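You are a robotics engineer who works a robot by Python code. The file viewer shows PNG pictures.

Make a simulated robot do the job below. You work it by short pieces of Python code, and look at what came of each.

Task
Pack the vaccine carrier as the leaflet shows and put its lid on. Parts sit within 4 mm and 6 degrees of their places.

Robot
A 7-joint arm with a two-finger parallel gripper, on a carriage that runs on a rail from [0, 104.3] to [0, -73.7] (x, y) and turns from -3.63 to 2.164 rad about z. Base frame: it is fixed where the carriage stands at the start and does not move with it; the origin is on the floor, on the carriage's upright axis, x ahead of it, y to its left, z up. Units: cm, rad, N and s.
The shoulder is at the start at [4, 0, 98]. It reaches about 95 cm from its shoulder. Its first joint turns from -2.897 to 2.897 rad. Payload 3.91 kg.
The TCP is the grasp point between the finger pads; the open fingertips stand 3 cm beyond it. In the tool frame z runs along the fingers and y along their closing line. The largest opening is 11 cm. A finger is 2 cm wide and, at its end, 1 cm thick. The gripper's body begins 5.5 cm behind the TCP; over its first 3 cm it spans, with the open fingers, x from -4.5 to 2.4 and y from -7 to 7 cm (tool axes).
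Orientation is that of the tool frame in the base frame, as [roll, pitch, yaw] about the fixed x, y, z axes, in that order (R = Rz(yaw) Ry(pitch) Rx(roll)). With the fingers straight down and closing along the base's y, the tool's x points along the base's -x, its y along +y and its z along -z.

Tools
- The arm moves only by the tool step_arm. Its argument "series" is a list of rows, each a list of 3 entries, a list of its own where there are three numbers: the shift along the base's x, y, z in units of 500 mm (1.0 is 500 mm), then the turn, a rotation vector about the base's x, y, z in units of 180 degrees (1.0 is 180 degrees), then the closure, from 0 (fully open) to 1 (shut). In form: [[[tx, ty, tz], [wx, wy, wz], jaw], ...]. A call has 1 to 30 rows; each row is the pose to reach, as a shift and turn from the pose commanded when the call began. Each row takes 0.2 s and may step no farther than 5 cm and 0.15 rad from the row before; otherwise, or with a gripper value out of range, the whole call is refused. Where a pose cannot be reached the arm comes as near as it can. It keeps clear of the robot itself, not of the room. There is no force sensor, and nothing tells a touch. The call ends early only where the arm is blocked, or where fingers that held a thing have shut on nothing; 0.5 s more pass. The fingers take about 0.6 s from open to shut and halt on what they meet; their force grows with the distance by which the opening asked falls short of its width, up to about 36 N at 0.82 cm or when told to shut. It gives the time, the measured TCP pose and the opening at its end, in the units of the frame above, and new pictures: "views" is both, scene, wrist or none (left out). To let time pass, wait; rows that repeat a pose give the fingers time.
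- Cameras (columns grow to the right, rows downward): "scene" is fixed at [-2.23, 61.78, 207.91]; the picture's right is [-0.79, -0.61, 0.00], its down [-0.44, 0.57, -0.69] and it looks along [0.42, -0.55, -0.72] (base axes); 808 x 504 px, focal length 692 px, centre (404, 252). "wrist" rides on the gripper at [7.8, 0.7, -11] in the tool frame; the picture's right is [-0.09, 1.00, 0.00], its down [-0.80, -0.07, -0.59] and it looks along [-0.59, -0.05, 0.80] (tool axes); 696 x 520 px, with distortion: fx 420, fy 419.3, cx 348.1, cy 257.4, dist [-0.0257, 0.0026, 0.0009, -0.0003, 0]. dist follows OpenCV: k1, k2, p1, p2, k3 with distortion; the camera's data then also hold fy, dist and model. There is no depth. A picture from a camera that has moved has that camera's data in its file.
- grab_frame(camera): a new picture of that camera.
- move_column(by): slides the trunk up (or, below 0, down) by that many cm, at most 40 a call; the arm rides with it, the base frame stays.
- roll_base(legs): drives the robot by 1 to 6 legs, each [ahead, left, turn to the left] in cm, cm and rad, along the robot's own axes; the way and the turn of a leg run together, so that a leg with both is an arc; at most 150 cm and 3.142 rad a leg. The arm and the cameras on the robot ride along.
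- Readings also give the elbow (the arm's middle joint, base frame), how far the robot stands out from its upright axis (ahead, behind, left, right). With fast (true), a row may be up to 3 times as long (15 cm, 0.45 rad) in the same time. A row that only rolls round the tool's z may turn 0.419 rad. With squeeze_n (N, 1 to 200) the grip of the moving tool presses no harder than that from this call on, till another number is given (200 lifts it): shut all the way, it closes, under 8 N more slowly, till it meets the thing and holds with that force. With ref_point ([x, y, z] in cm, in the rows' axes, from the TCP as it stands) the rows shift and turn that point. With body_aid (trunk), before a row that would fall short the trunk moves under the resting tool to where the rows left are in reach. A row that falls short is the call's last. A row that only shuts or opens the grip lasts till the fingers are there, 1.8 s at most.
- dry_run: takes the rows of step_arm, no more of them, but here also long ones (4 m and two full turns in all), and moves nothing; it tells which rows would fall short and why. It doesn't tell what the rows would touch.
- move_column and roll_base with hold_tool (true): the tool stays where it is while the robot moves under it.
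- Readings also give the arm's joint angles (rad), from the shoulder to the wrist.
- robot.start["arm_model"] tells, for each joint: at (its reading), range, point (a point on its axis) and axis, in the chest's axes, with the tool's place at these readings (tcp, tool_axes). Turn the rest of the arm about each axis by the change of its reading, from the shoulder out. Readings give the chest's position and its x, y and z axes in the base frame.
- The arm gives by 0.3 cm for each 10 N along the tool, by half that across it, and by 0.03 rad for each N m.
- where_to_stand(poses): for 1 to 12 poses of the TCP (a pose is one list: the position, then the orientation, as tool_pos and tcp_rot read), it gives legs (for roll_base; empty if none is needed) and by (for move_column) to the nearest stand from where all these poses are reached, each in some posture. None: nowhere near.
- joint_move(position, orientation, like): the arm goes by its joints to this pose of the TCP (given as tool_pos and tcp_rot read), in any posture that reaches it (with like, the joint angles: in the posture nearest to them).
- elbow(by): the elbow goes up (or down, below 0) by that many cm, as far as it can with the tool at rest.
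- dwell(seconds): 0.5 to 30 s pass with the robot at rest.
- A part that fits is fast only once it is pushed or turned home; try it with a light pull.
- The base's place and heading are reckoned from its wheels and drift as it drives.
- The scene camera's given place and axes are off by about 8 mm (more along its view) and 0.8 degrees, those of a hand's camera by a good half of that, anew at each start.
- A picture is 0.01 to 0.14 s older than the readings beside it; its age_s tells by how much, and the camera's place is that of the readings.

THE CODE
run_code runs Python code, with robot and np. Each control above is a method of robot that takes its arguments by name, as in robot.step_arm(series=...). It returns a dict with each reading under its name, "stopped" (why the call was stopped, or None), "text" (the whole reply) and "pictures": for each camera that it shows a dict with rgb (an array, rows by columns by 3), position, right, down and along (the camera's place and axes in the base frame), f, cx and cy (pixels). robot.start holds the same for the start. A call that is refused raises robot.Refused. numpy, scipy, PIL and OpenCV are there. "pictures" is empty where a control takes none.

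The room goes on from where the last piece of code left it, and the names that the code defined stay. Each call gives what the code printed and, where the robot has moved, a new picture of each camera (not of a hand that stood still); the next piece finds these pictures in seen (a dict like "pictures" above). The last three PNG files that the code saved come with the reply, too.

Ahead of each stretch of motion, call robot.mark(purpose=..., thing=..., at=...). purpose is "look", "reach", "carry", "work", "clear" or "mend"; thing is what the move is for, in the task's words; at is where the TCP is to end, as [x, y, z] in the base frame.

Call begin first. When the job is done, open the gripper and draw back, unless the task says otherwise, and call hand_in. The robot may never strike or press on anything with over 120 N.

Request:
begin()

```text
The code runs in /workdir/runs/start0.
t: 0.0
tool_pos: [21.83, -40.15, 122.84]
tcp_rot: [-3.141, 0.0, 3.14]
opening: 10.96
joint angles: [1.183, 0.131, 0.037, 1.321, -0.005, 1.689, -1.148]
elbow: [7.32, -7.97, 134.96]
trunk travel left (down, up): [-42.5, 16.5]
robot x, y, heading: [0.02, 0.29, 0.002]
stands out: [27.0, 20.9, 125.3, 94.7]
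chest position: [0.04, 0.08, 97.99]
chest axes: [[1.0, 0.0, 0.0], [0.0, 1.0, 0.0], [0.0, 0.0, 1.0]]
at 0 s; pictures: scene, wrist
```

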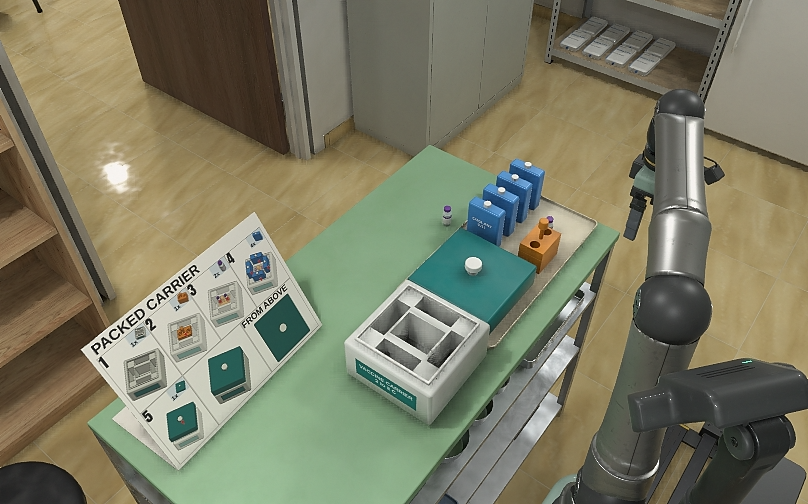

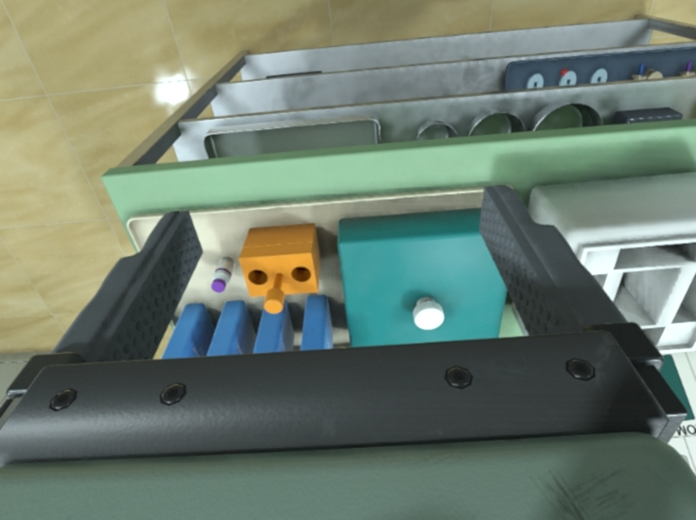

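```python
from PIL import Image
import cv2, json
S=robot.start
print(S.keys())
for k,v in S.items():
    if k not in('pictures',): print(k,v)
for c,p in S['pictures'].items():
    print(c,{k:v for k,v in p.items() if k!='rgb'})
def crop(img,x0,y0,x1,y1,s,name):
    im=Image.fromarray(img[y0:y1,x0:x1]).resize(((x1-x0)*s,(y1-y0)*s),Image.BICUBIC); im.save(name)
sc=S['pictures']['scene']['rgb']
crop(sc,70,200,340,480,5,'a.png')
crop(sc,400,140,620,350,6,'b.png')
crop(sc,330,260,510,440,6,'c.png')
```

```text
dict_keys(['stopped', 'text', 't', 'tool_pos', 'tcp_rot', 'opening', 'joint angles', 'elbow', 'trunk travel left (down, up)', 'robot x, y, heading', 'stands out', 'chest position', 'chest axes', 'pictures', 'arm_model'])
stopped None
text t: 0.0
tool_pos: [21.83, -40.15, 122.84]
tcp_rot: [-3.141, 0.0, 3.14]
opening: 10.96
joint angles: [1.183, 0.131, 0.037, 1.321, -0.005, 1.689, -1.148]
elbow: [7.32, -7.97, 134.96]
trunk travel left (down, up): [-42.5, 16.5]
robot x, y, heading: [0.02, 0.29, 0.002]
stands out: [27.0, 20.9, 125.3, 94.7]
chest position: [0.04, 0.08, 97.99]
chest axes: [[1.0, 0.0, 0.0], [0.0, 1.0, 0.0], [0.0, 0.0, 1.0]]
t 0.0
tool_pos [21.83, -40.15, 122.84]
tcp_rot [-3.141, 0.0, 3.14]
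opening 10.96
joint angles [1.183, 0.131, 0.037, 1.321, -0.005, 1.689, -1.148]
elbow [7.32, -7.97, 134.96]
trunk travel left (down, up) [-42.5, 16.5]
robot x, y, heading [0.02, 0.29, 0.002]
stands out [27.0, 20.9, 125.3, 94.7]
chest position [0.04, 0.08, 97.99]
chest axes [[1.0, 0.0, 0.0], [0.0, 1.0, 0.0], [0.0, 0.0, 1.0]]
arm_model {'at': [1.18386, 0.13038, 0.03683, 1.32121, -0.00489, 1.69, -1.14773], 'range': [[-2.86234, 2.86234], [-1.46608, 2.05949], [-2.56563, 2.56563], [0.03491, 2.56563], [-2.86234, 2.86234], [-2.00713, 2.00713], [-3.00197, 3.00197]], 'point': [[4.0, 0.0, -16.0], [4.0, 0.0, 0.0], [4.56, -1.37, 11.3], [7.41, -7.99, 37.19], [11.9, -18.02, 42.31], [21.88, -40.18, 45.23], [21.88, -40.18, 38.23]], 'axis': [[0.0, 0.0, -1.0], [0.926, 0.3774, 0.0], [0.049, -0.1203, 0.9915], [0.9116, 0.411, 0.0048], [0.4076, -0.9054, 0.119], [0.9119, 0.4105, -0.0001], [0.0, -0.0001, -1.0]], 'slides': [False, False, False, False, False, False, False], 'tcp': [21.88, -40.18, 24.73], 'tool_axes': [[-1.0, 0.0, 0.0], [0.0, 1.0, -0.0001], [0.0, -0.0001, -1.0]]}
scene {'position': array([ -2.23,  61.78, 207.91]), 'right': array([-0.7944, -0.6074,  0.    ]), 'down': array([-0.4394,  0.5746, -0.6905]), 'along': array([ 0.4194, -0.5485, -0.7234]), 'f': 692.4, 'cx': 404.0, 'cy': 252.0, 'age_s': 0.094}
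wrist {'position': array([ 14.16, -39.72, 133.79]), 'right': array([8.720e-02, 9.962e-01, 9.000e-04]), 'down': array([ 0.801 , -0.0707,  0.5944]), 'along': array([ 0.5923, -0.0511, -0.8041]), 'f': 420.0, 'cx': 348.1, 'cy': 257.4, 'fy': 419.3, 'dist': array([-0.0257,  0.0026,  0.0009, -0.0003,  0.    ]), 'model': 'radial', 'age_s': 0.036}
at 0 s; pictures: a.png, b.png, c.png
```

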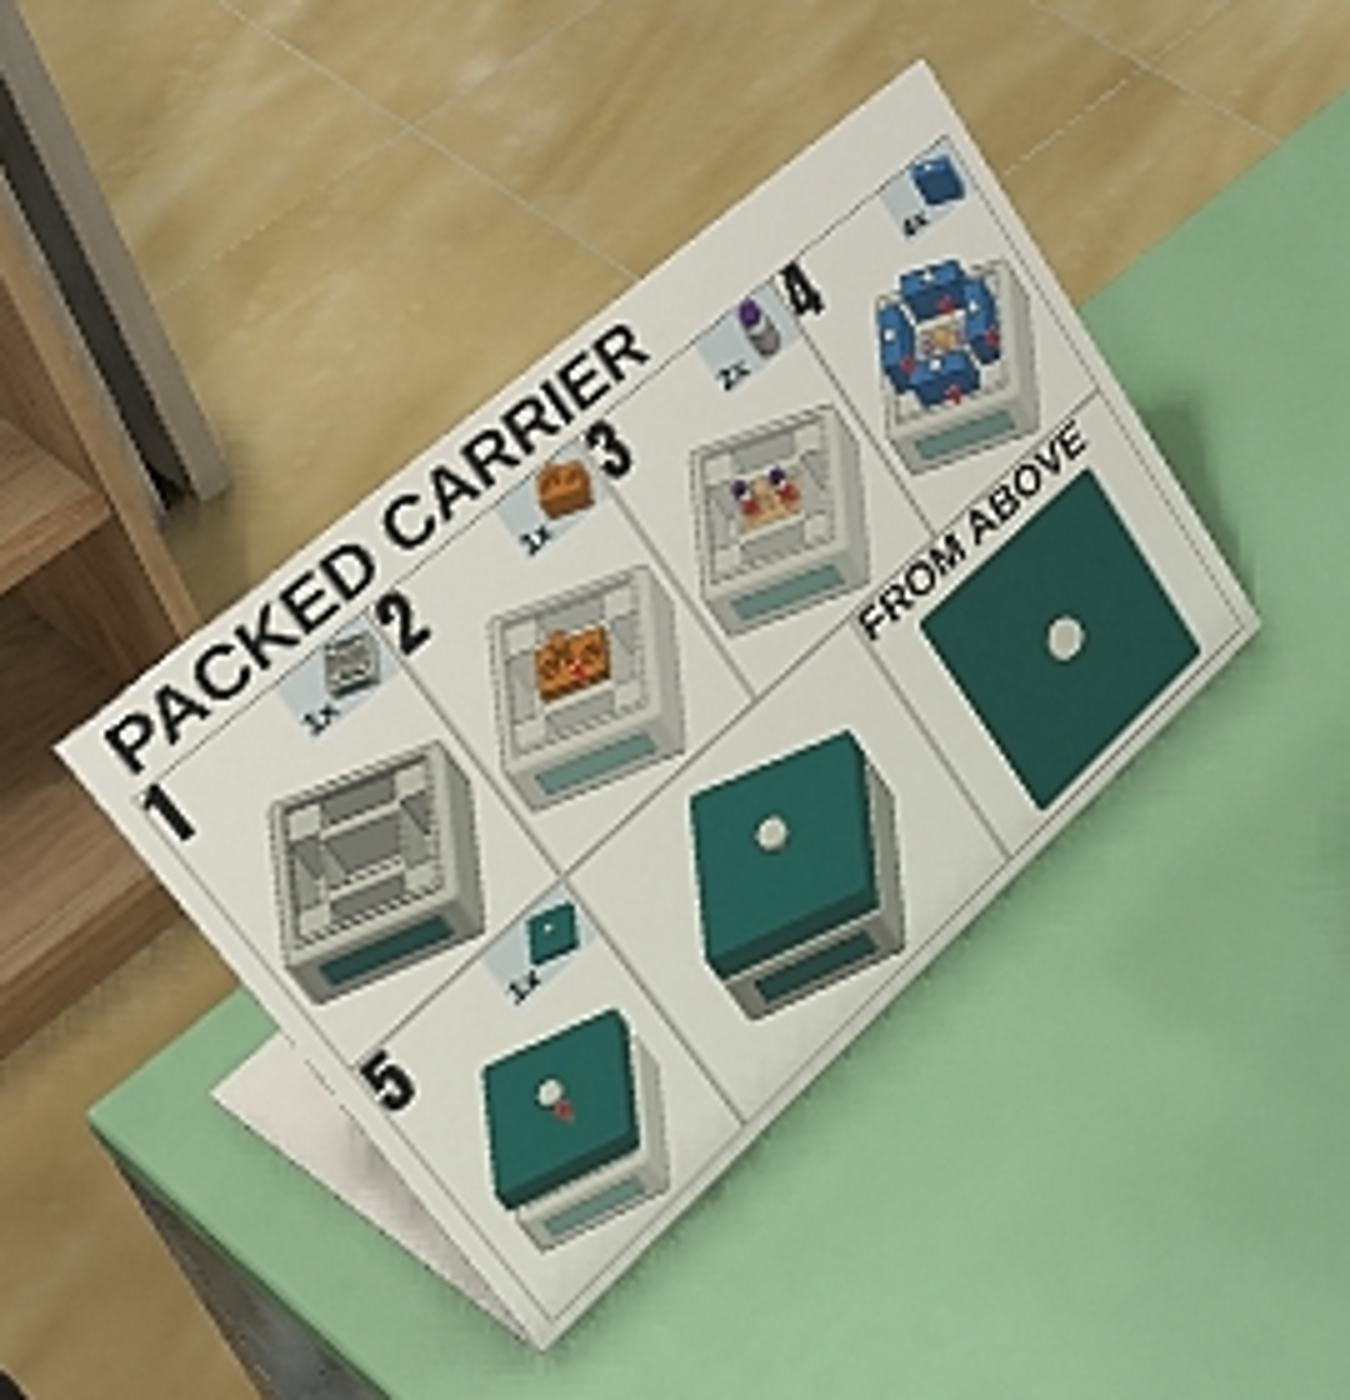

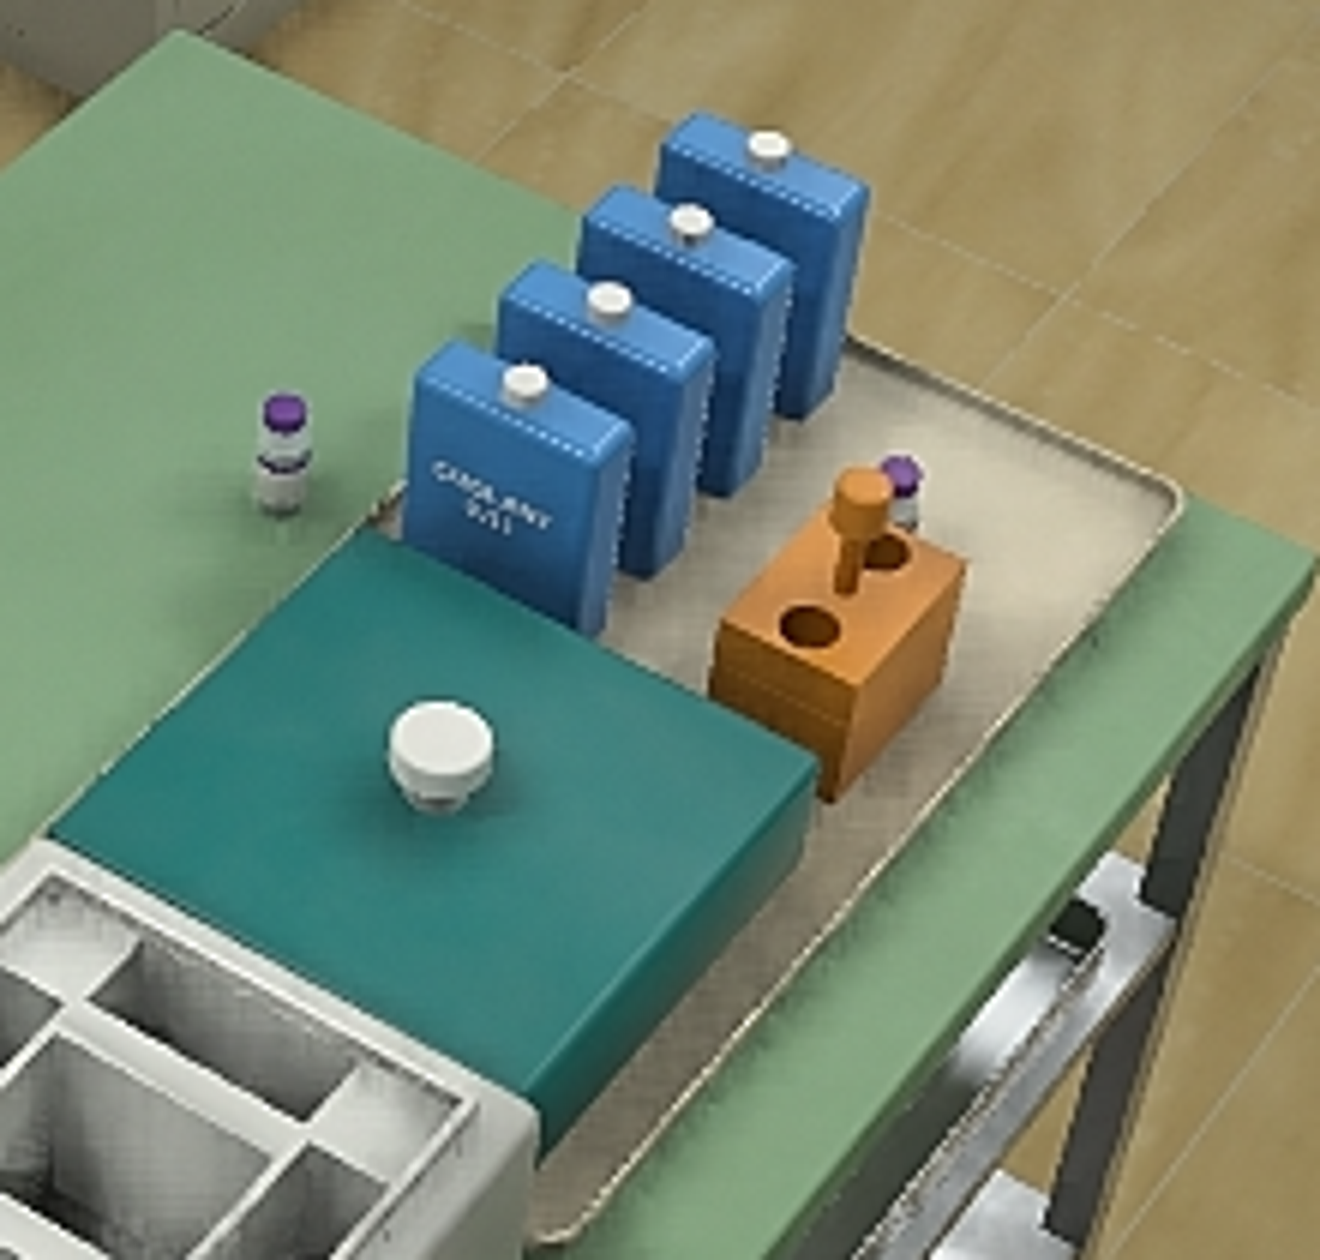

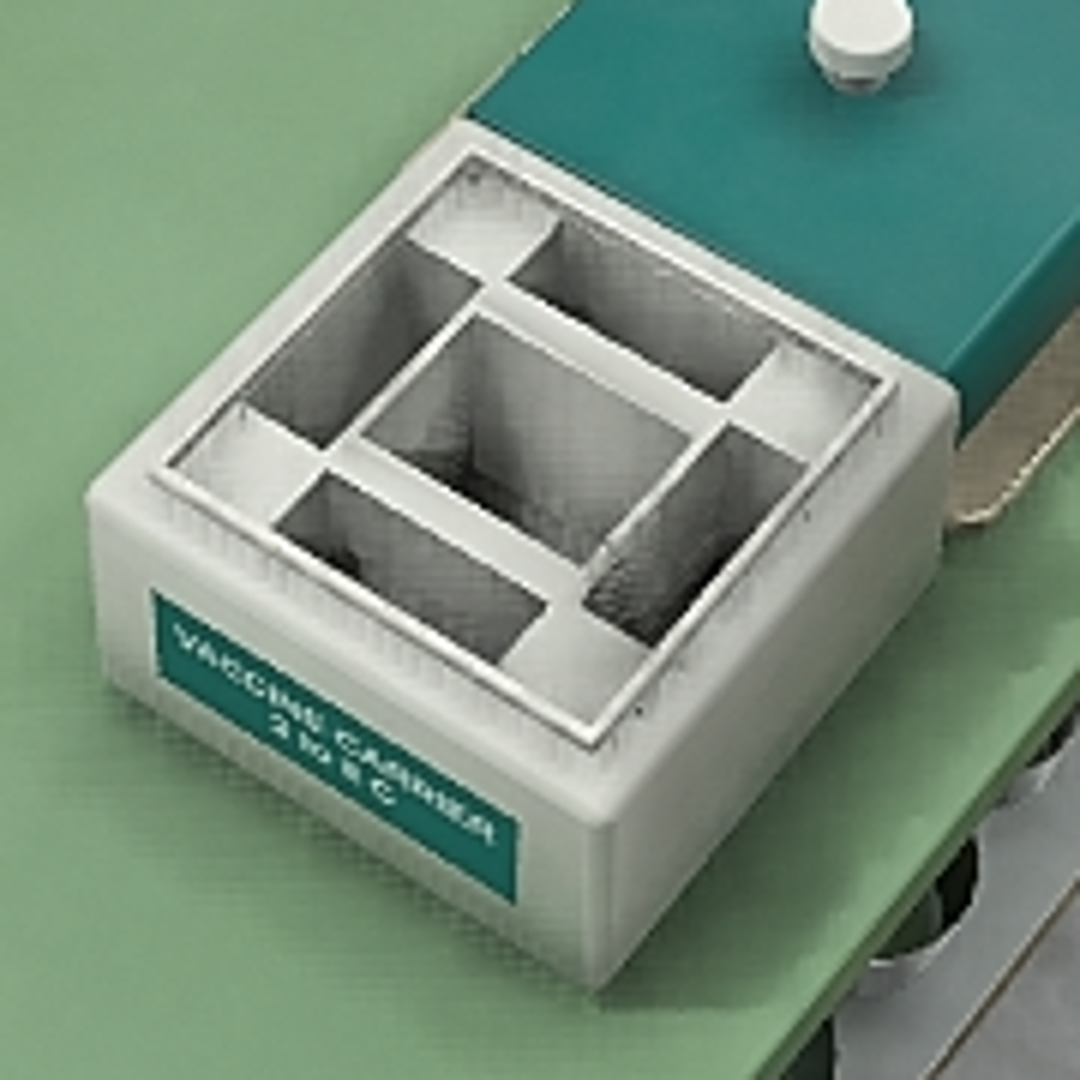

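```python
def grab(cam,n=1):
    ps=[robot.grab_frame(camera=cam)['pictures'][cam] for _ in range(n)]
    p=dict(ps[-1]); p['rgb']=np.clip(np.mean([q['rgb'].astype(float) for q in ps],0)+.5,0,255).astype(np.uint8)
    return p
sc0=grab('scene',8); w0=grab('wrist',8)
src=np.float32([[70+54/5,200+747/5],[70+922/5,200+58/5],[70+1261/5,200+626/5],[70+541/5,200+1351/5]])
H=cv2.getPerspectiveTransform(src,np.float32([[0,0],[1500,0],[1500,1000],[0,1000]]))
Image.fromarray(cv2.warpPerspective(sc0['rgb'],H,(1500,1000),flags=cv2.INTER_CUBIC)).save('a.png')
crop(w0['rgb'],140,190,400,370,5,'b.png')
crop(w0['rgb'],400,150,696,400,4,'c.png')
```

```text
at 0 s; pictures: a.png, b.png, c.png
```

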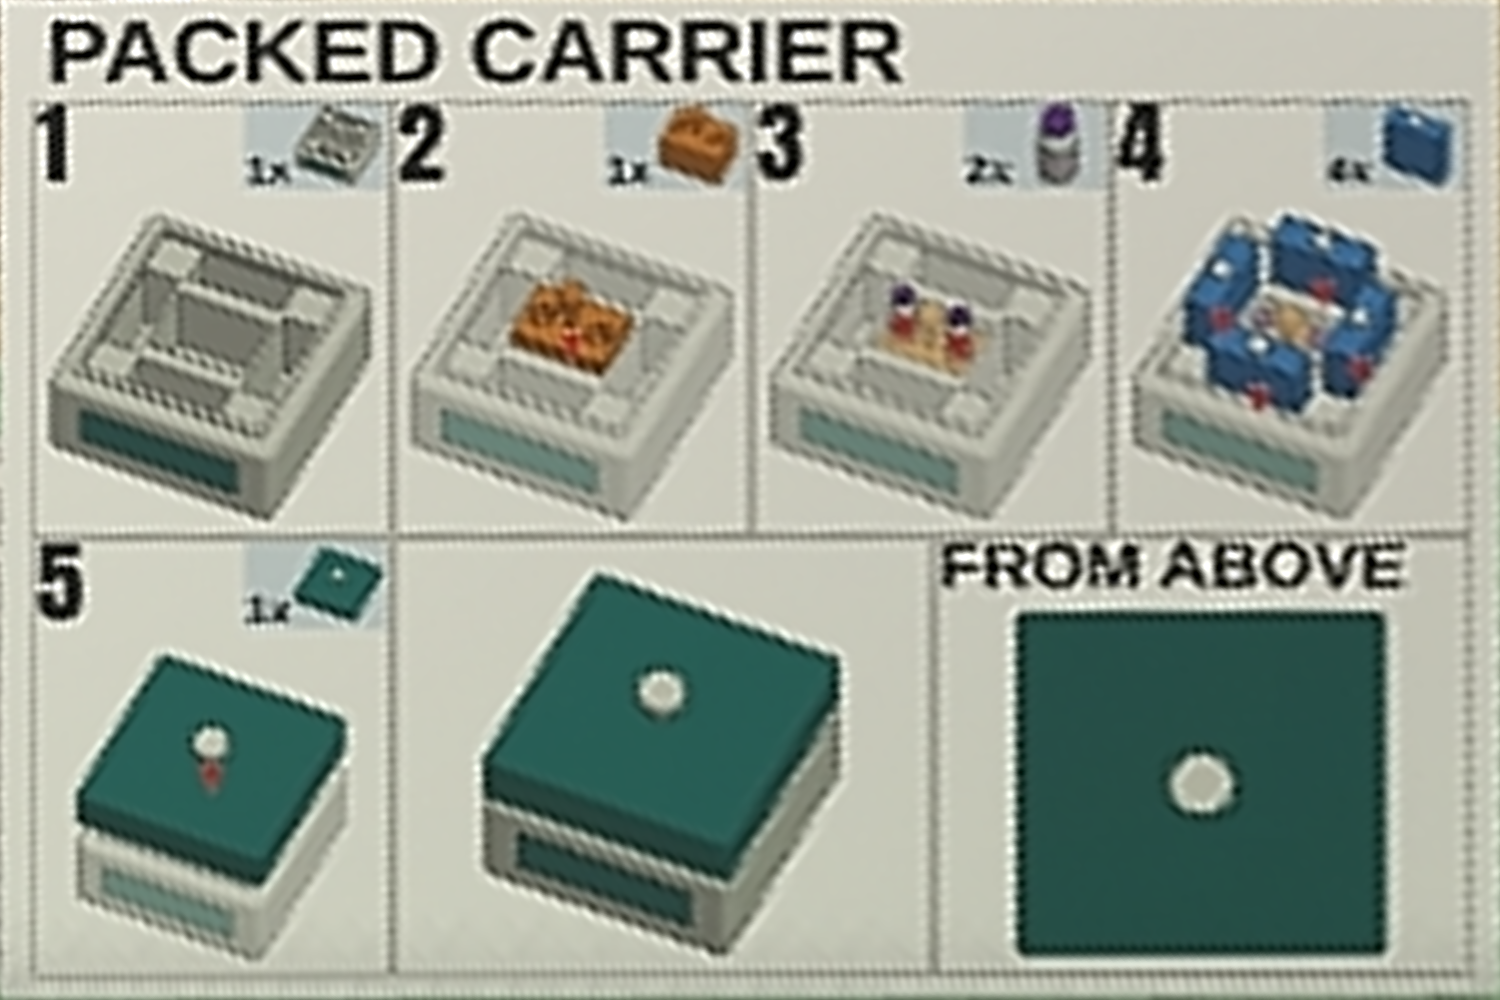

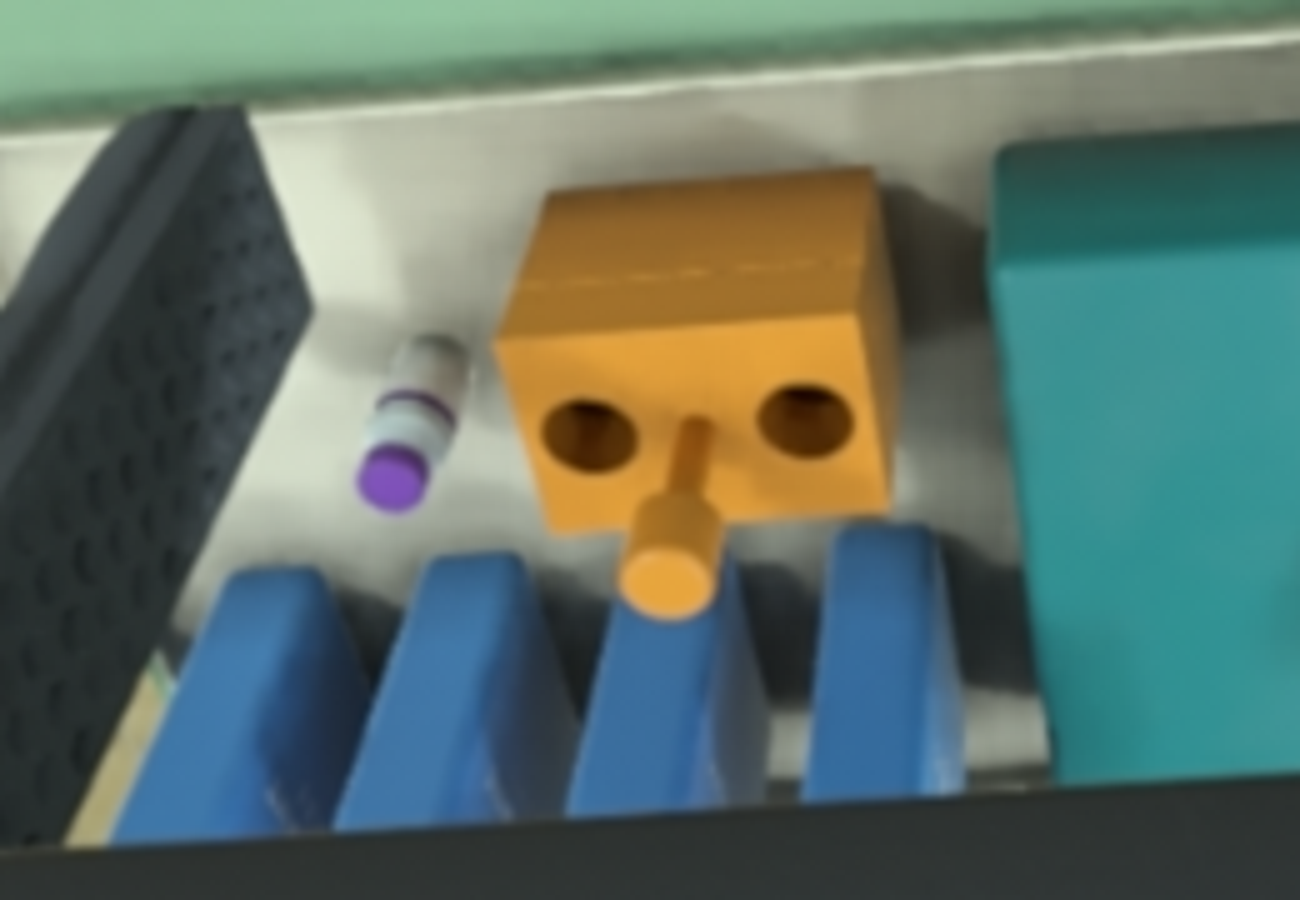

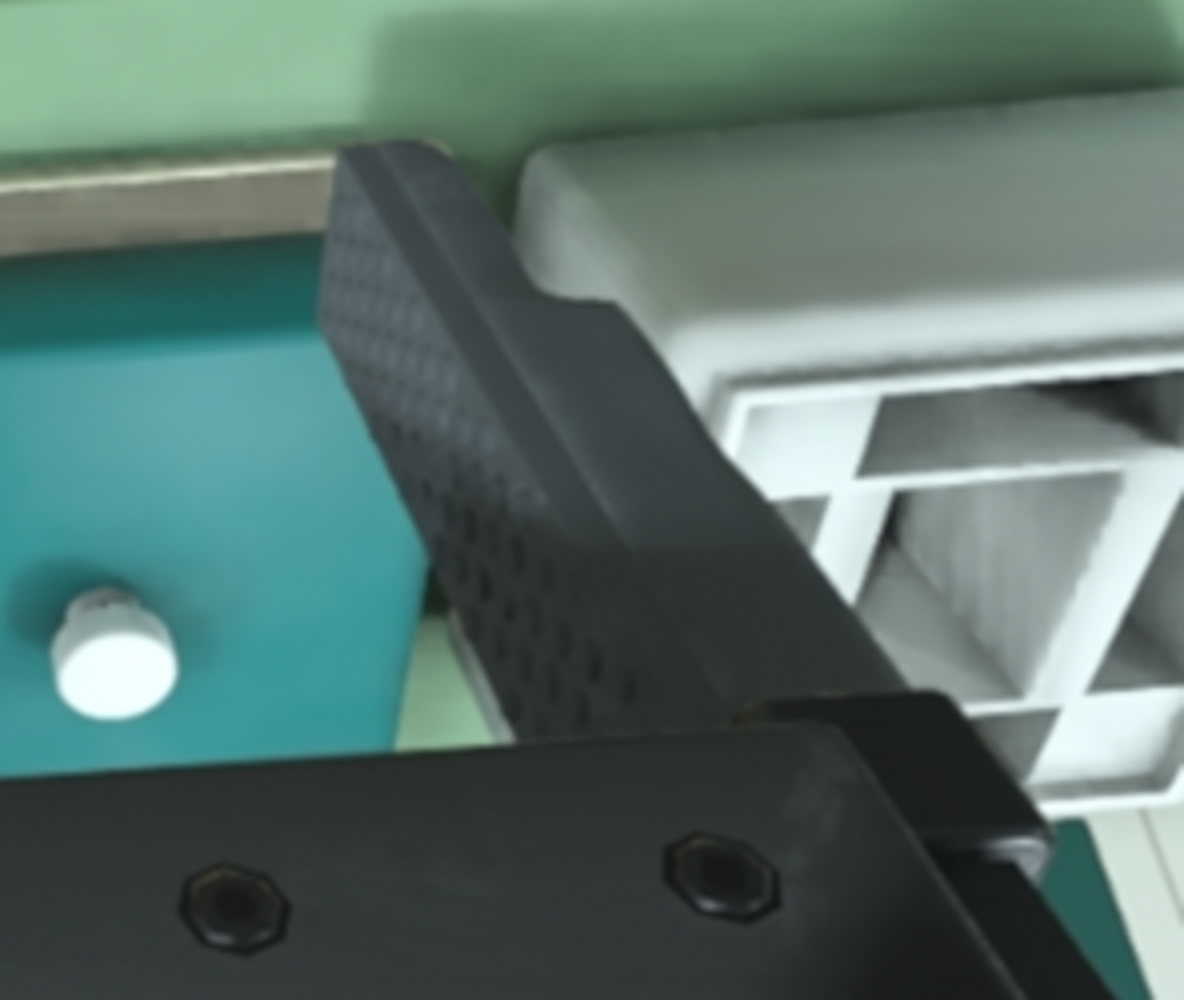

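```python
from scipy.spatial.transform import Rotation as Rot
from scipy.optimize import least_squares
np.set_printoptions(precision=2,suppress=True,linewidth=150)
def Rcam(p): 
    M=np.array([p['right'],p['down'],p['along']],float).T
    U,_,Vt=np.linalg.svd(M); return U@Vt
def Kof(p): return np.array([[p['f'],0,p['cx']],[0,p.get('fy',p['f']),p['cy']],[0,0,1.]])
def Dof(p): return np.array(p.get('dist',np.zeros(5)),float)
def ray(p,uv):
    n=cv2.undistortPoints(np.array([[uv]],float),Kof(p),Dof(p))[0,0]
    d=Rcam(p)@np.array([n[0],n[1],1.]); return np.array(p['position'],float),d/np.linalg.norm(d)
def proj(p,X):
    X=np.atleast_2d(np.array(X,float)); Y=(X-p['position'])@Rcam(p)
    x=Y[:,0]/Y[:,2]; y=Y[:,1]/Y[:,2]; k1,k2,p1,p2,k3=Dof(p); r2=x*x+y*y
    s=1+k1*r2+k2*r2**2+k3*r2**3
    xd=x*s+2*p1*x*y+p2*(r2+2*x*x); yd=y*s+p1*(r2+2*y*y)+2*p2*x*y
    K=Kof(p); return np.c_[K[0,0]*xd+K[0,2],K[1,1]*yd+K[1,2]]
def onz(p,uv,z):
    o,d=ray(p,uv); return o+d*(z-o[2])/d[2]
def tri(obs):
    A=np.zeros((3,3));b=np.zeros(3);rs=[ray(p,uv) for p,uv in obs]
    for o,d in rs:
        M=np.eye(3)-np.outer(d,d);A+=M;b+=M@o
    X=np.linalg.solve(A,b)
    return X,[round(float(np.linalg.norm(np.cross(X-o,d))),2) for o,d in rs]
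sb=lambda u,v:(400+u/6,140+v/6)
scc=lambda u,v:(330+u/6,260+v/6)
wb=lambda u,v:(140+u/5,190+v/5)
wc=lambda u,v:(400+u/4,150+v/4)
P0={'rackknob':(sb(862,487),wb(666,583)),
'holeA':(sb(882,551),wb(590,436)),'holeB':(sb(810,627),wb(805,421)),
'rk_nearR':(sb(966,562),wb(497,340)),'rk_nearL':(sb(856,685),wb(858,315)),'rk_farL':(sb(719,621),wb(890,514)),
'rk_botL':(sb(833,803),wb(873,168)),'rk_botR':(sb(944,680),wb(548,193)),
'vial1':(sb(902,470),wb(392,483)),
'lidknob':(sb(441,737),wc(115,675)),
'tablecorner':(sb(1318,556),(102,175)),
'well_nR':(scc(693,440),wc(893,491)),'well_nL':(scc(583,568),wc(1124,471)),'well_fL':(scc(360,435),wc(1027,699)),
'slotN_a':(scc(733,424),wc(857,478)),'slotN_b':(scc(808,466),wc(881,397)),
'slotL_a':(scc(330,470),wc(1086,694)),'slotF_a':(scc(323,450),wc(1061,709)),
}
for k,(a,b) in P0.items(): print(k,*tri([(sc0,a),(w0,b)]))
```

```text
rackknob [ 43.11 -49.5   99.48] [1.98, 1.98]
holeA [ 42.98 -52.11  94.16] [2.07, 2.07]
holeB [ 43.43 -47.2   93.54] [2.07, 2.07]
rk_nearR [ 40.21 -53.79  93.86] [2.07, 2.07]
rk_nearL [ 40.63 -45.66  93.25] [2.05, 2.05]
rk_farL [ 46.44 -45.48  93.55] [2.15, 2.15]
rk_botL [ 40.87 -45.89  86.12] [2.16, 2.16]
rk_botR [ 40.41 -54.1   86.84] [2.24, 2.24]
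vial1 [ 44.74 -57.45  93.45] [1.99, 1.99]
lidknob [ 50.76 -32.18  95.15] [1.94, 1.94]
tablecorner [ 31.73 -70.75  85.91] [2.2, 2.2]
well_nR [ 44.1  -11.03  96.51] [1.95, 1.95]
well_nL [44.03 -4.58 96.4 ] [1.96, 1.96]
well_fL [52.92 -4.4  96.66] [1.87, 1.87]
slotN_a [ 43.38 -12.31  96.67] [1.98, 1.98]
slotN_b [ 40.54 -12.41  96.59] [2.07, 2.07]
slotL_a [52.83 -2.63 96.68] [1.89, 1.89]
slotF_a [53.5  -3.15 96.66] [1.86, 1.86]
at 0 s; pictures: none, as the robot has not moved
```

```python
def Rtool(r): return Rot.from_euler('xyz',r).as_matrix()
def show(p,box,s,name,pts=None,lines=None,gamma=1.0):
    x0,y0,x1,y1=box
    img=p['rgb'][y0:y1,x0:x1]
    if gamma!=1: img=(255*(img/255.)**gamma).astype(np.uint8)
    im=np.array(Image.fromarray(img).resize((int((x1-x0)*s),int((y1-y0)*s)),Image.BICUBIC))
    if pts is not None:
        for u,v in proj(p,pts):
            cv2.drawMarker(im,(int(round((u-x0)*s)),int(round((v-y0)*s))),(255,0,0),cv2.MARKER_CROSS,12,1)
    for L in (lines or []):
        q=((proj(p,L)-[x0,y0])*s*16).round().astype(np.int32)
        cv2.polylines(im,[q],False,(255,0,0),1,cv2.LINE_AA,4)
    Image.fromarray(im).save(name)
R0=Rtool(S['tcp_rot']);T0=np.array(S['tool_pos'])
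tips=np.array([[x,y,3] for x in(-1,1) for y in(-5.48,5.48,-6.48,6.48)])
show(sc0,(600,130,740,260),8,'a.png',tips@R0.T+T0,gamma=.6)
show(w0,(0,150,696,460),2,'b.png',tips@R0.T+T0,gamma=.6)
print(R0)
```

```text
[[-1.  0. -0.]
 [ 0.  1. -0.]
 [-0. -0. -1.]]
at 0 s; pictures: a.png, b.png
```

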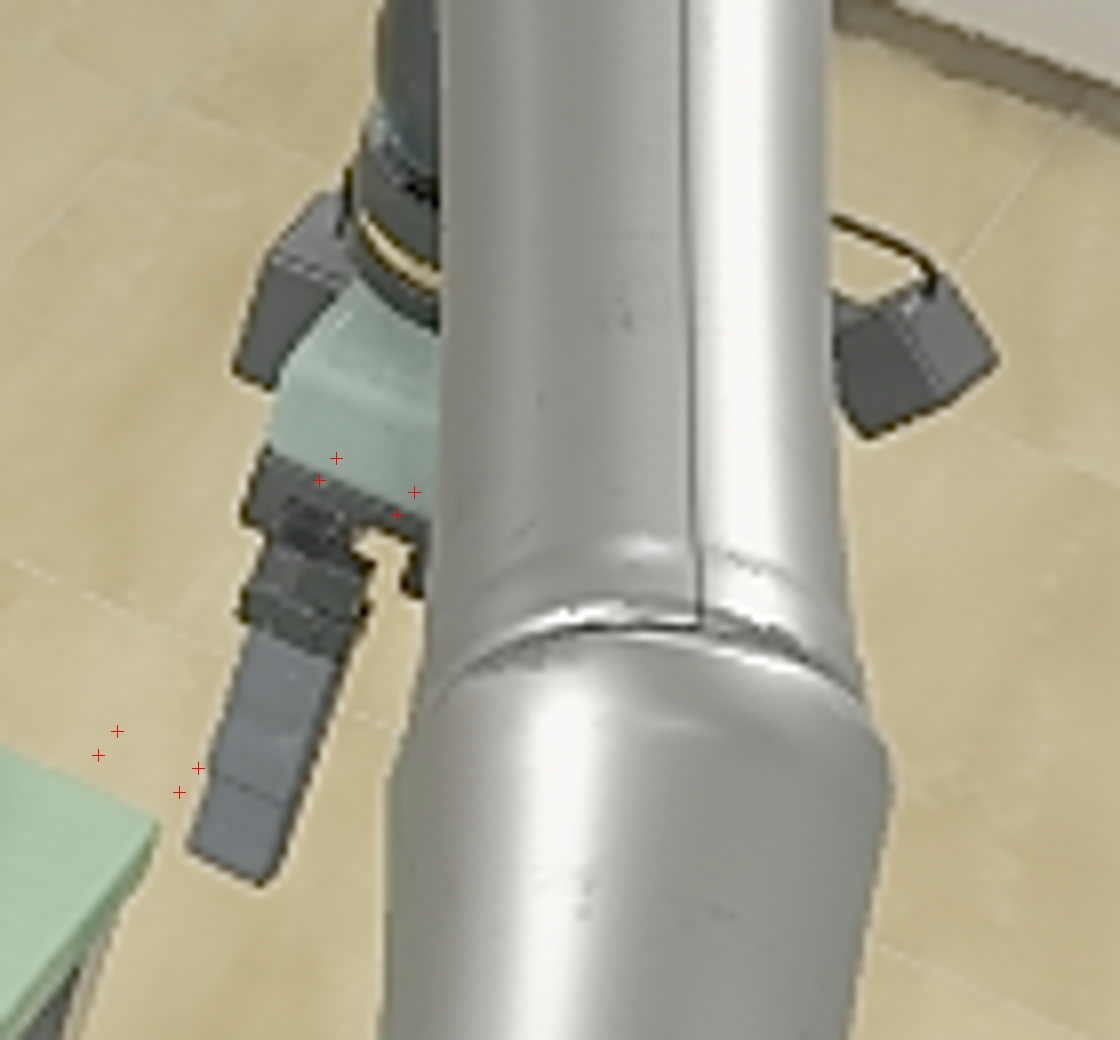

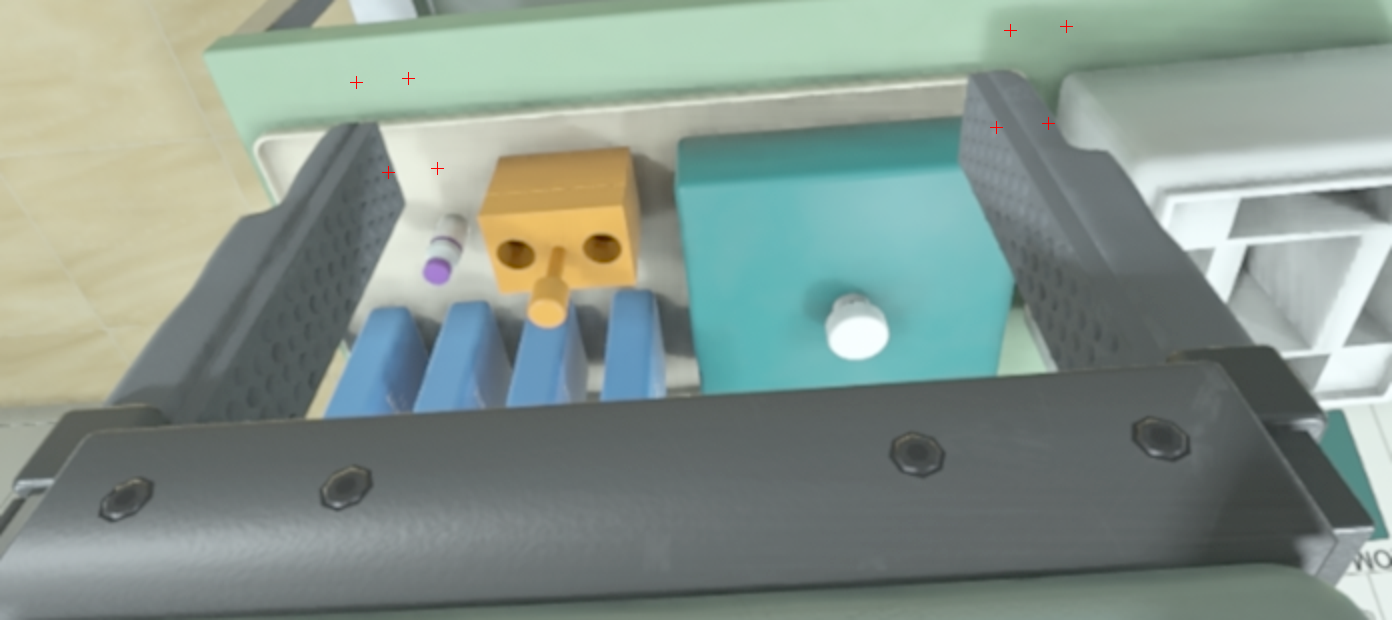

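```python
show(w0,(130,190,230,290),10,'a.png',gamma=.5)
show(w0,(460,170,560,270),10,'b.png',gamma=.5)
show(sc0,(455,150,565,280),10,'c.png',gamma=.8)
```

```text
at 0 s; pictures: a.png, b.png, c.png
```

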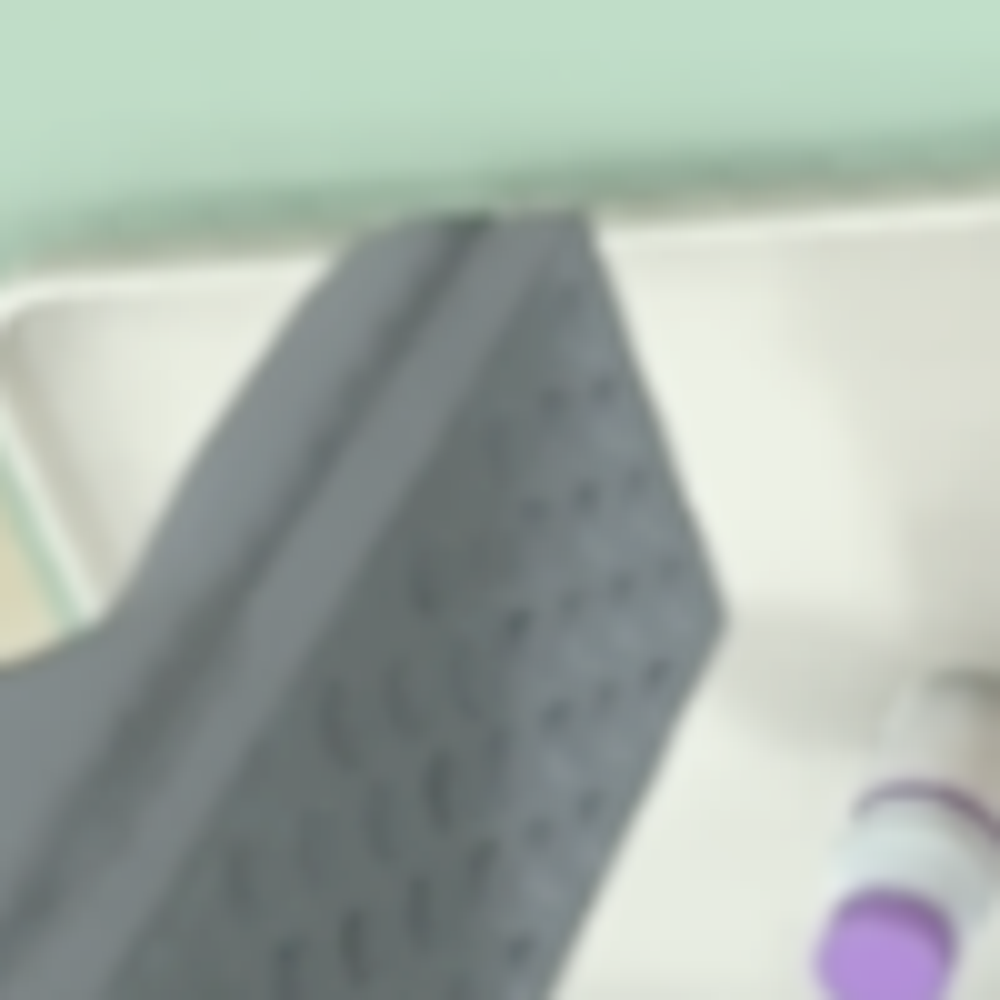

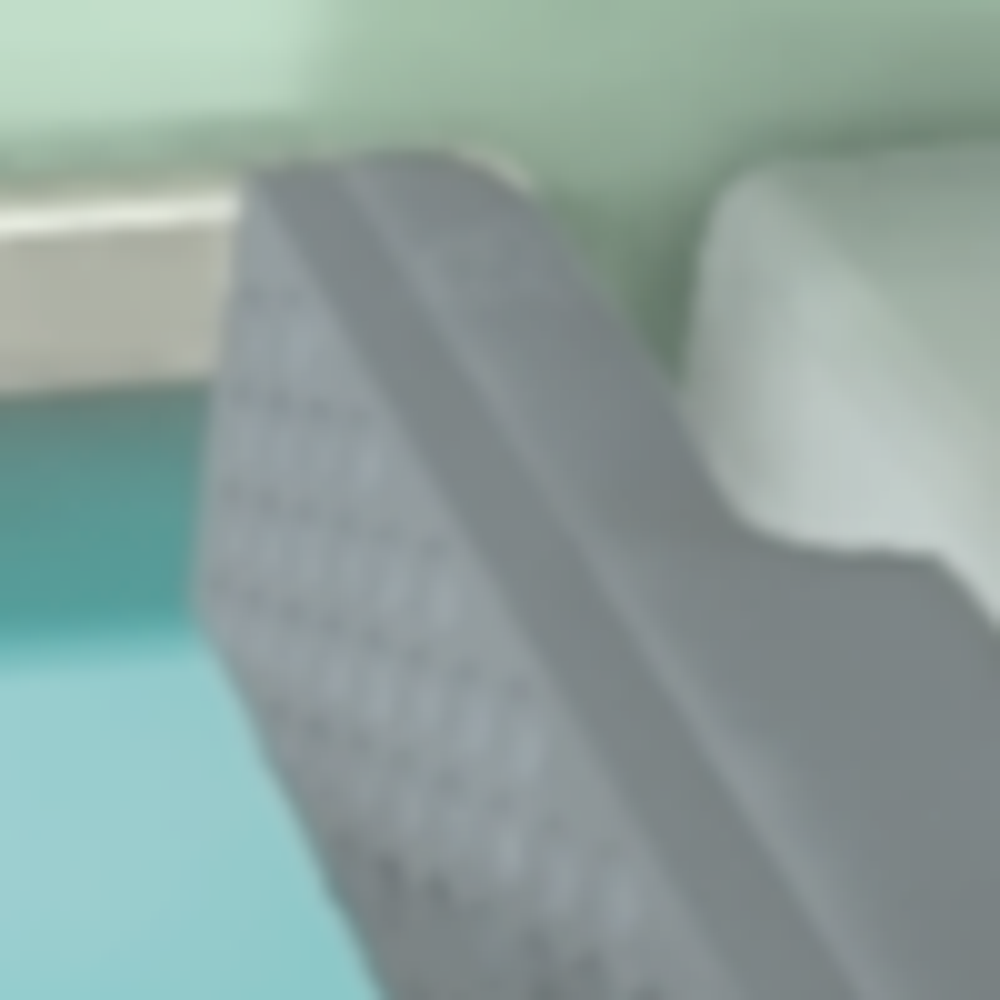

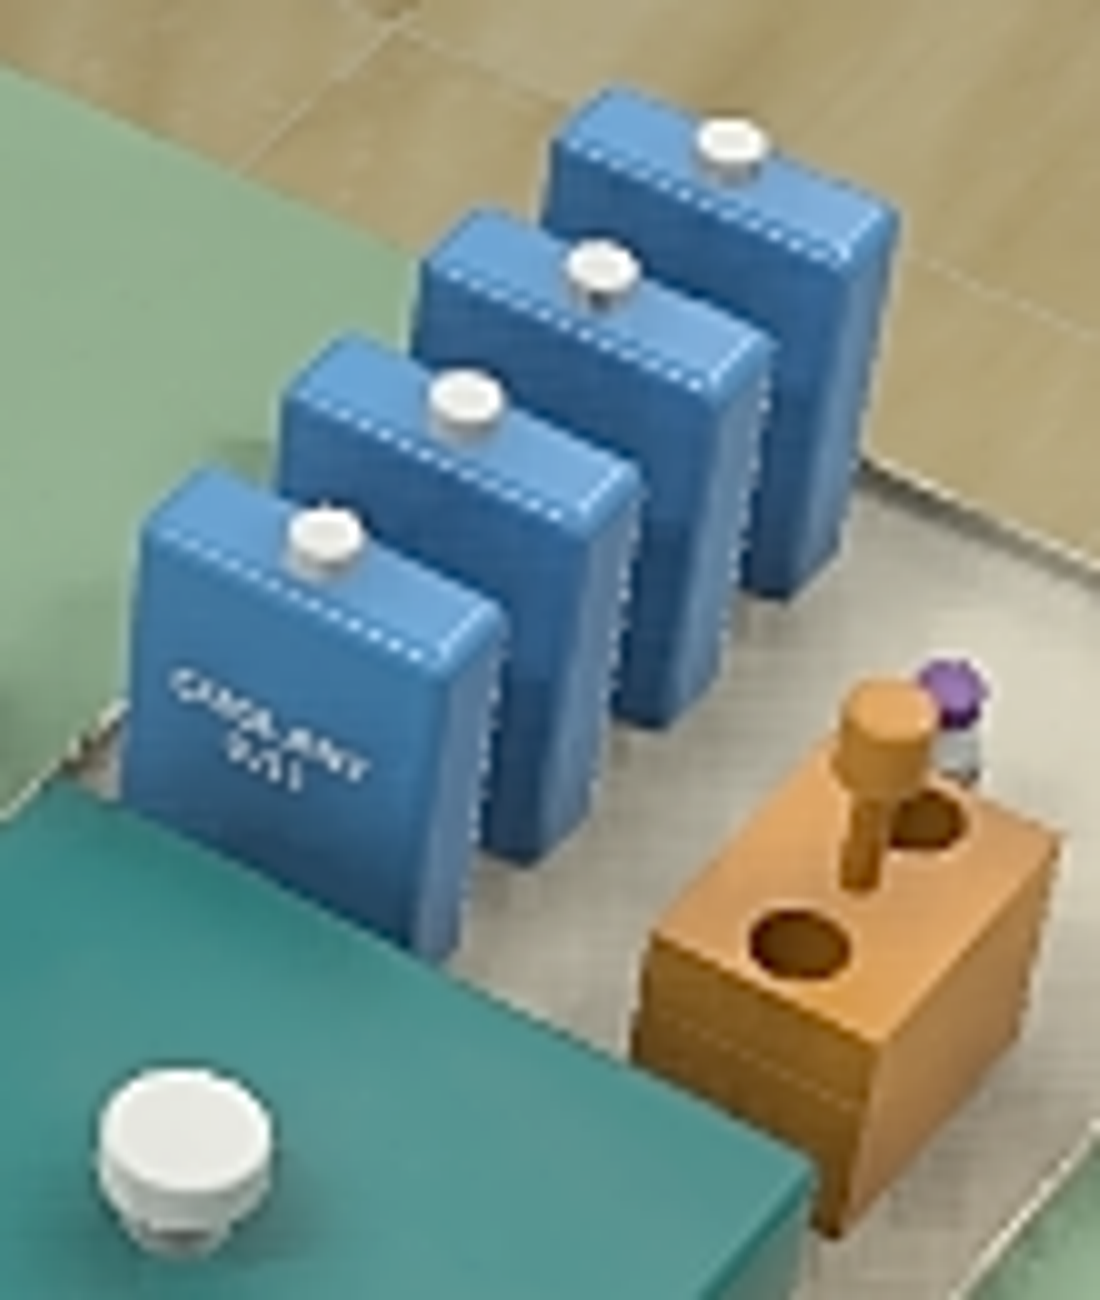

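```python
from scipy.ndimage import map_coordinates, gaussian_filter
PAR={}; PRI={}
def par(n,v,s=None):
    PAR[n]=float(v); PRI[n]=(float(v),s if s else 50.)
for i,a in enumerate('xyz'):
    par('sp'+a,0,[.8,.8,1.6][i]); par('sr'+a,0,.014); par('wp'+a,0,[.45,.45,.8][i]); par('wr'+a,0,.008)
VIEW={}
def addview(n,p,kind,rd=None):
    VIEW[n]=dict(p=p,kind=kind,R=Rcam(p),rd=rd)
    if kind=='w':
        for a in 'xyz': par(n+'_p'+a,0,.04); par(n+'_r'+a,0,.001)
def v3(P,n): return np.array([P[n+'x'],P[n+'y'],P[n+'z']])
def rv(v): return cv2.Rodrigues(np.array(v,float))[0]
def cam(n,P=None,pert=True):
    P=P or PAR; V=VIEW[n]; p=dict(V['p']); k=V['kind']
    pos=np.array(p['position'])+V['R']@v3(P,k+'p'); R=V['R']@rv(v3(P,k+'r'))
    if k=='w' and pert: pos=pos+v3(P,n+'_p'); R=rv(v3(P,n+'_r'))@R
    p['position']=pos; p['right'],p['down'],p['along']=R.T
    return p
def Rz(a): c,s=np.cos(a),np.sin(a); return np.array([[c,-s,0],[s,c,0],[0,0,1.]])
def loc(P,o,L): return np.atleast_2d(np.array(L,float))@Rz(P[o+'a']).T+v3(P,o)
OBS={}
def ob(name,view,f,uv,sig=.5,nrm=None): OBS[(name,view)]=(view,f,np.atleast_2d(np.array(uv,float)),sig,nrm)
def resid(P,keys):
    cs={}; out={}
    for k in keys:
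        view,f,uv,sig,nrm=OBS[k]
        if view not in cs: cs[view]=cam(view,P)
        e=proj(cs[view],f(P))-uv
        out[k]=(e.ravel() if nrm is None else (e*nrm).sum(1))/sig
    return out
SD={}
def solve(free=None,keys=None,verbose=True,thr=1.5):
    names=list(free or PAR); keys=list(keys or OBS)
    mu=np.array([PRI[n][0] for n in names]); sg=np.array([PRI[n][1] for n in names])
    def F(x):
        P=dict(PAR); P.update(zip(names,x))
        r=np.concatenate(list(resid(P,keys).values()))
        r=np.sign(r)*np.sqrt(2*(np.sqrt(1+r*r)-1)+1e-30) if False else r/(1+r*r/4)**.25
        return np.r_[r,(x-mu)/sg]
    s=least_squares(F,[PAR[n] for n in names],x_scale='jac',max_nfev=30)
    PAR.update(zip(names,map(float,s.x)))
    SD.update(zip(names,np.sqrt(np.diag(np.linalg.pinv(s.jac.T@s.jac)))))
    if verbose:
        print('cost',round(s.cost,1),'n',len(s.fun)-len(names))
        for k,r in resid(PAR,keys).items():
            if np.sqrt((r**2).mean())>thr: print('  big',k,(r*OBS[k][3])[:8])
def pp(*pre):
    print('; '.join(f"{n} {PAR[n]:.3f}±{SD.get(n,0):.3f}" for n in PAR if n.startswith(pre) and '_p' not in n and '_r' not in n))
addview('s0',sc0,'s',S); addview('w0',w0,'w',S)
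# tool-frame view of the wrist camera
def toolview(n,p):
    q=dict(p); q['position']=MT; q['right'],q['down'],q['along']=MR.T
    addview(n,q,'w')
    for a in 'xyz': PRI[n+'_p'+a]=(0,1e-3); PRI[n+'_r'+a]=(0,1e-5)
MT=R0.T@(w0['position']-T0); MR=R0.T@Rcam(w0); print(MT,MR.T.round(4).tolist())
toolview('t0',w0)
par('fw',1,.08); par('fz',3,.08); par('fo',0,.03)
ob('tips','t0',lambda P:[[sx*P['fw'],sy*(5.48+P['fo']),P['fz']] for sy in(-1,1) for sx in(1,-1)],[(188.5,211),(202.9,252.2),(484.5,187),(479,230.5)],.7)
ob('tips','s0',lambda P:np.array([[-1,6.4,2.9],[1,6.4,2.9]])@R0.T+T0,[(600+187/8,130+852/8),(600+266/8,130+888/8)],.8)
# rack (local x along its long side)
for n,v in dict(Rx=43,Ry=-49.5,Rz=93.5,Ra=np.pi/2,rl=4.1,rw=2.9,rh=7,rho=2.5,rk=5.8,rhr=1.1,rkr=1.0).items(): par(n,v)
rackpts=lambda P,o='R':loc(P,o,[[0,0,P['rk']],[-P['rho'],0,0],[P['rho'],0,0],[-P['rl'],P['rw'],0],[P['rl'],P['rw'],0],[P['rl'],-P['rw'],0],[P['rl'],P['rw'],-P['rh']],[-P['rl'],P['rw'],-P['rh']]])
ks=['rackknob','holeA','holeB','rk_nearR','rk_nearL','rk_farL','rk_botL','rk_botR']
ob('rack','s0',rackpts,[P0[k][0] for k in ks]); ob('rack','w0',rackpts,[P0[k][1] for k in ks])
for n,v in dict(Cx=48.5,Cy=-7.7,Cz=96.5,Ca=0,cwx=4.45,cwy=3.2,cix=5.1,cox=8,ciy=5.1,coy=8,clx=4.6,cly=4.6).items(): par(n,v)
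def cp(P,kind,sx,sy):
    d={'w':('cwx','cwy'),'xi':('cix','cly'),'xo':('cox','cly'),'yi':('clx','ciy'),'yo':('clx','coy')}[kind]
    return [sx*P[d[0]],sy*P[d[1]],0]
def cobs(view,L,conv,sig=.5): ob('carrier',view,lambda P:loc(P,'C',[cp(P,*l[:3]) for l in L]),[conv(*l[3:]) for l in L],sig)
cobs('s0',[('w',-1,-1,693,440),('w',-1,1,583,568),('w',1,1,360,435),('w',1,-1,478,315),('xi',-1,-1,733,424),('xo',-1,-1,808,466),('xi',-1,1,581,603),('xo',-1,1,653,647),('xi',1,1,323,450),('xi',1,-1,485,284),('xo',1,-1,408,239),('xo',1,1,245,404),('yi',1,1,330,470),('yi',-1,1,549,604),('yi',1,-1,506,279),('yi',-1,-1,724,402),('yo',1,-1,562,219),('yo',-1,-1,779,340)],scc)
cobs('w0',[('w',-1,-1,893,491),('w',-1,1,1124,471),('w',1,1,1027,699),('xi',-1,-1,857,478),('yi',1,1,1086,694),('xi',1,1,1061,709),('yi',-1,-1,831,496),('xo',1,1,1027,785)],wc)
def freept(n,obs,sig=.5):
    X,_=tri([(cam(v),uv) for v,uv in obs])
    for a,x in zip('xyz',X): par(n+a,x)
    for v,uv in obs: ob(n,v,lambda P:[v3(P,n)],uv,sig)
freept('V1',[('s0',P0['vial1'][0]),('w0',P0['vial1'][1])]); freept('LK',[('s0',P0['lidknob'][0]),('w0',P0['lidknob'][1])])
for n,v in dict(Tx=31.7,Ty=-70.7,Tz=86,Ta=0,tw=48,tl=120).items(): par(n,v)
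ob('table','s0',lambda P:loc(P,'T',[[0,0,0],[P['tw'],0,0],[P['tw'],P['tl'],0]]),[(600+160/8,130+822/8),sb(181,30),(70+87/5,200+1112/5)],.7)
ob('table','w0',lambda P:loc(P,'T',[[0,0,0]]),[(102,176)],.8)
solve(); pp('s','w','f');pp('R','r');pp('C','c');pp('V','L','T','t')
```

```text
[  7.67   0.41 -10.95] [[-0.0856, 0.9963, -0.0015], [-0.8011, -0.0698, -0.5944], [-0.5923, -0.0497, 0.8042]]
cost 21.7 n 112
spx -0.397±0.592; srx 0.009±0.003; wpx 0.637±0.073; wrx 0.004±0.004; spy -1.142±0.415; sry -0.009±0.005; wpy -0.641±0.087; wry 0.002±0.004; spz 0.778±1.375; srz -0.001±0.003; wpz -0.220±0.110; wrz 0.004±0.002; fw 0.949±0.016; fz 2.975±0.078; fo 0.003±0.029
Rx 45.205±0.371; Ry -50.180±0.216; Rz 93.039±0.434; Ra 1.562±0.006; rl 4.356±0.054; rw 3.092±0.050; rh 6.656±0.116; rho 2.694±0.052; rk 5.560±0.103; rhr 1.100±50.000; rkr 1.000±50.000
Cx 49.371±0.372; Cy -7.517±0.313; Cz 97.402±0.344; Ca 0.022±0.004; cwx 4.486±0.060; cwy 3.223±0.047; cix 5.147±0.072; cox 8.340±0.113; ciy 5.029±0.062; coy 8.413±0.128; clx 4.518±0.063; cly 4.473±0.055
V1x 47.291±0.463; V1y -58.842±0.356; V1z 91.735±0.551; LKx 52.228±0.418; LKy -32.029±0.172; LKz 95.210±0.386; Tx 33.393±0.449; Ty -71.689±0.812; Tz 85.148±1.059; Ta -0.005±0.004; tw 59.974±0.826; tl 115.240±1.459
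at 0 s; pictures: none, as the robot has not moved
```

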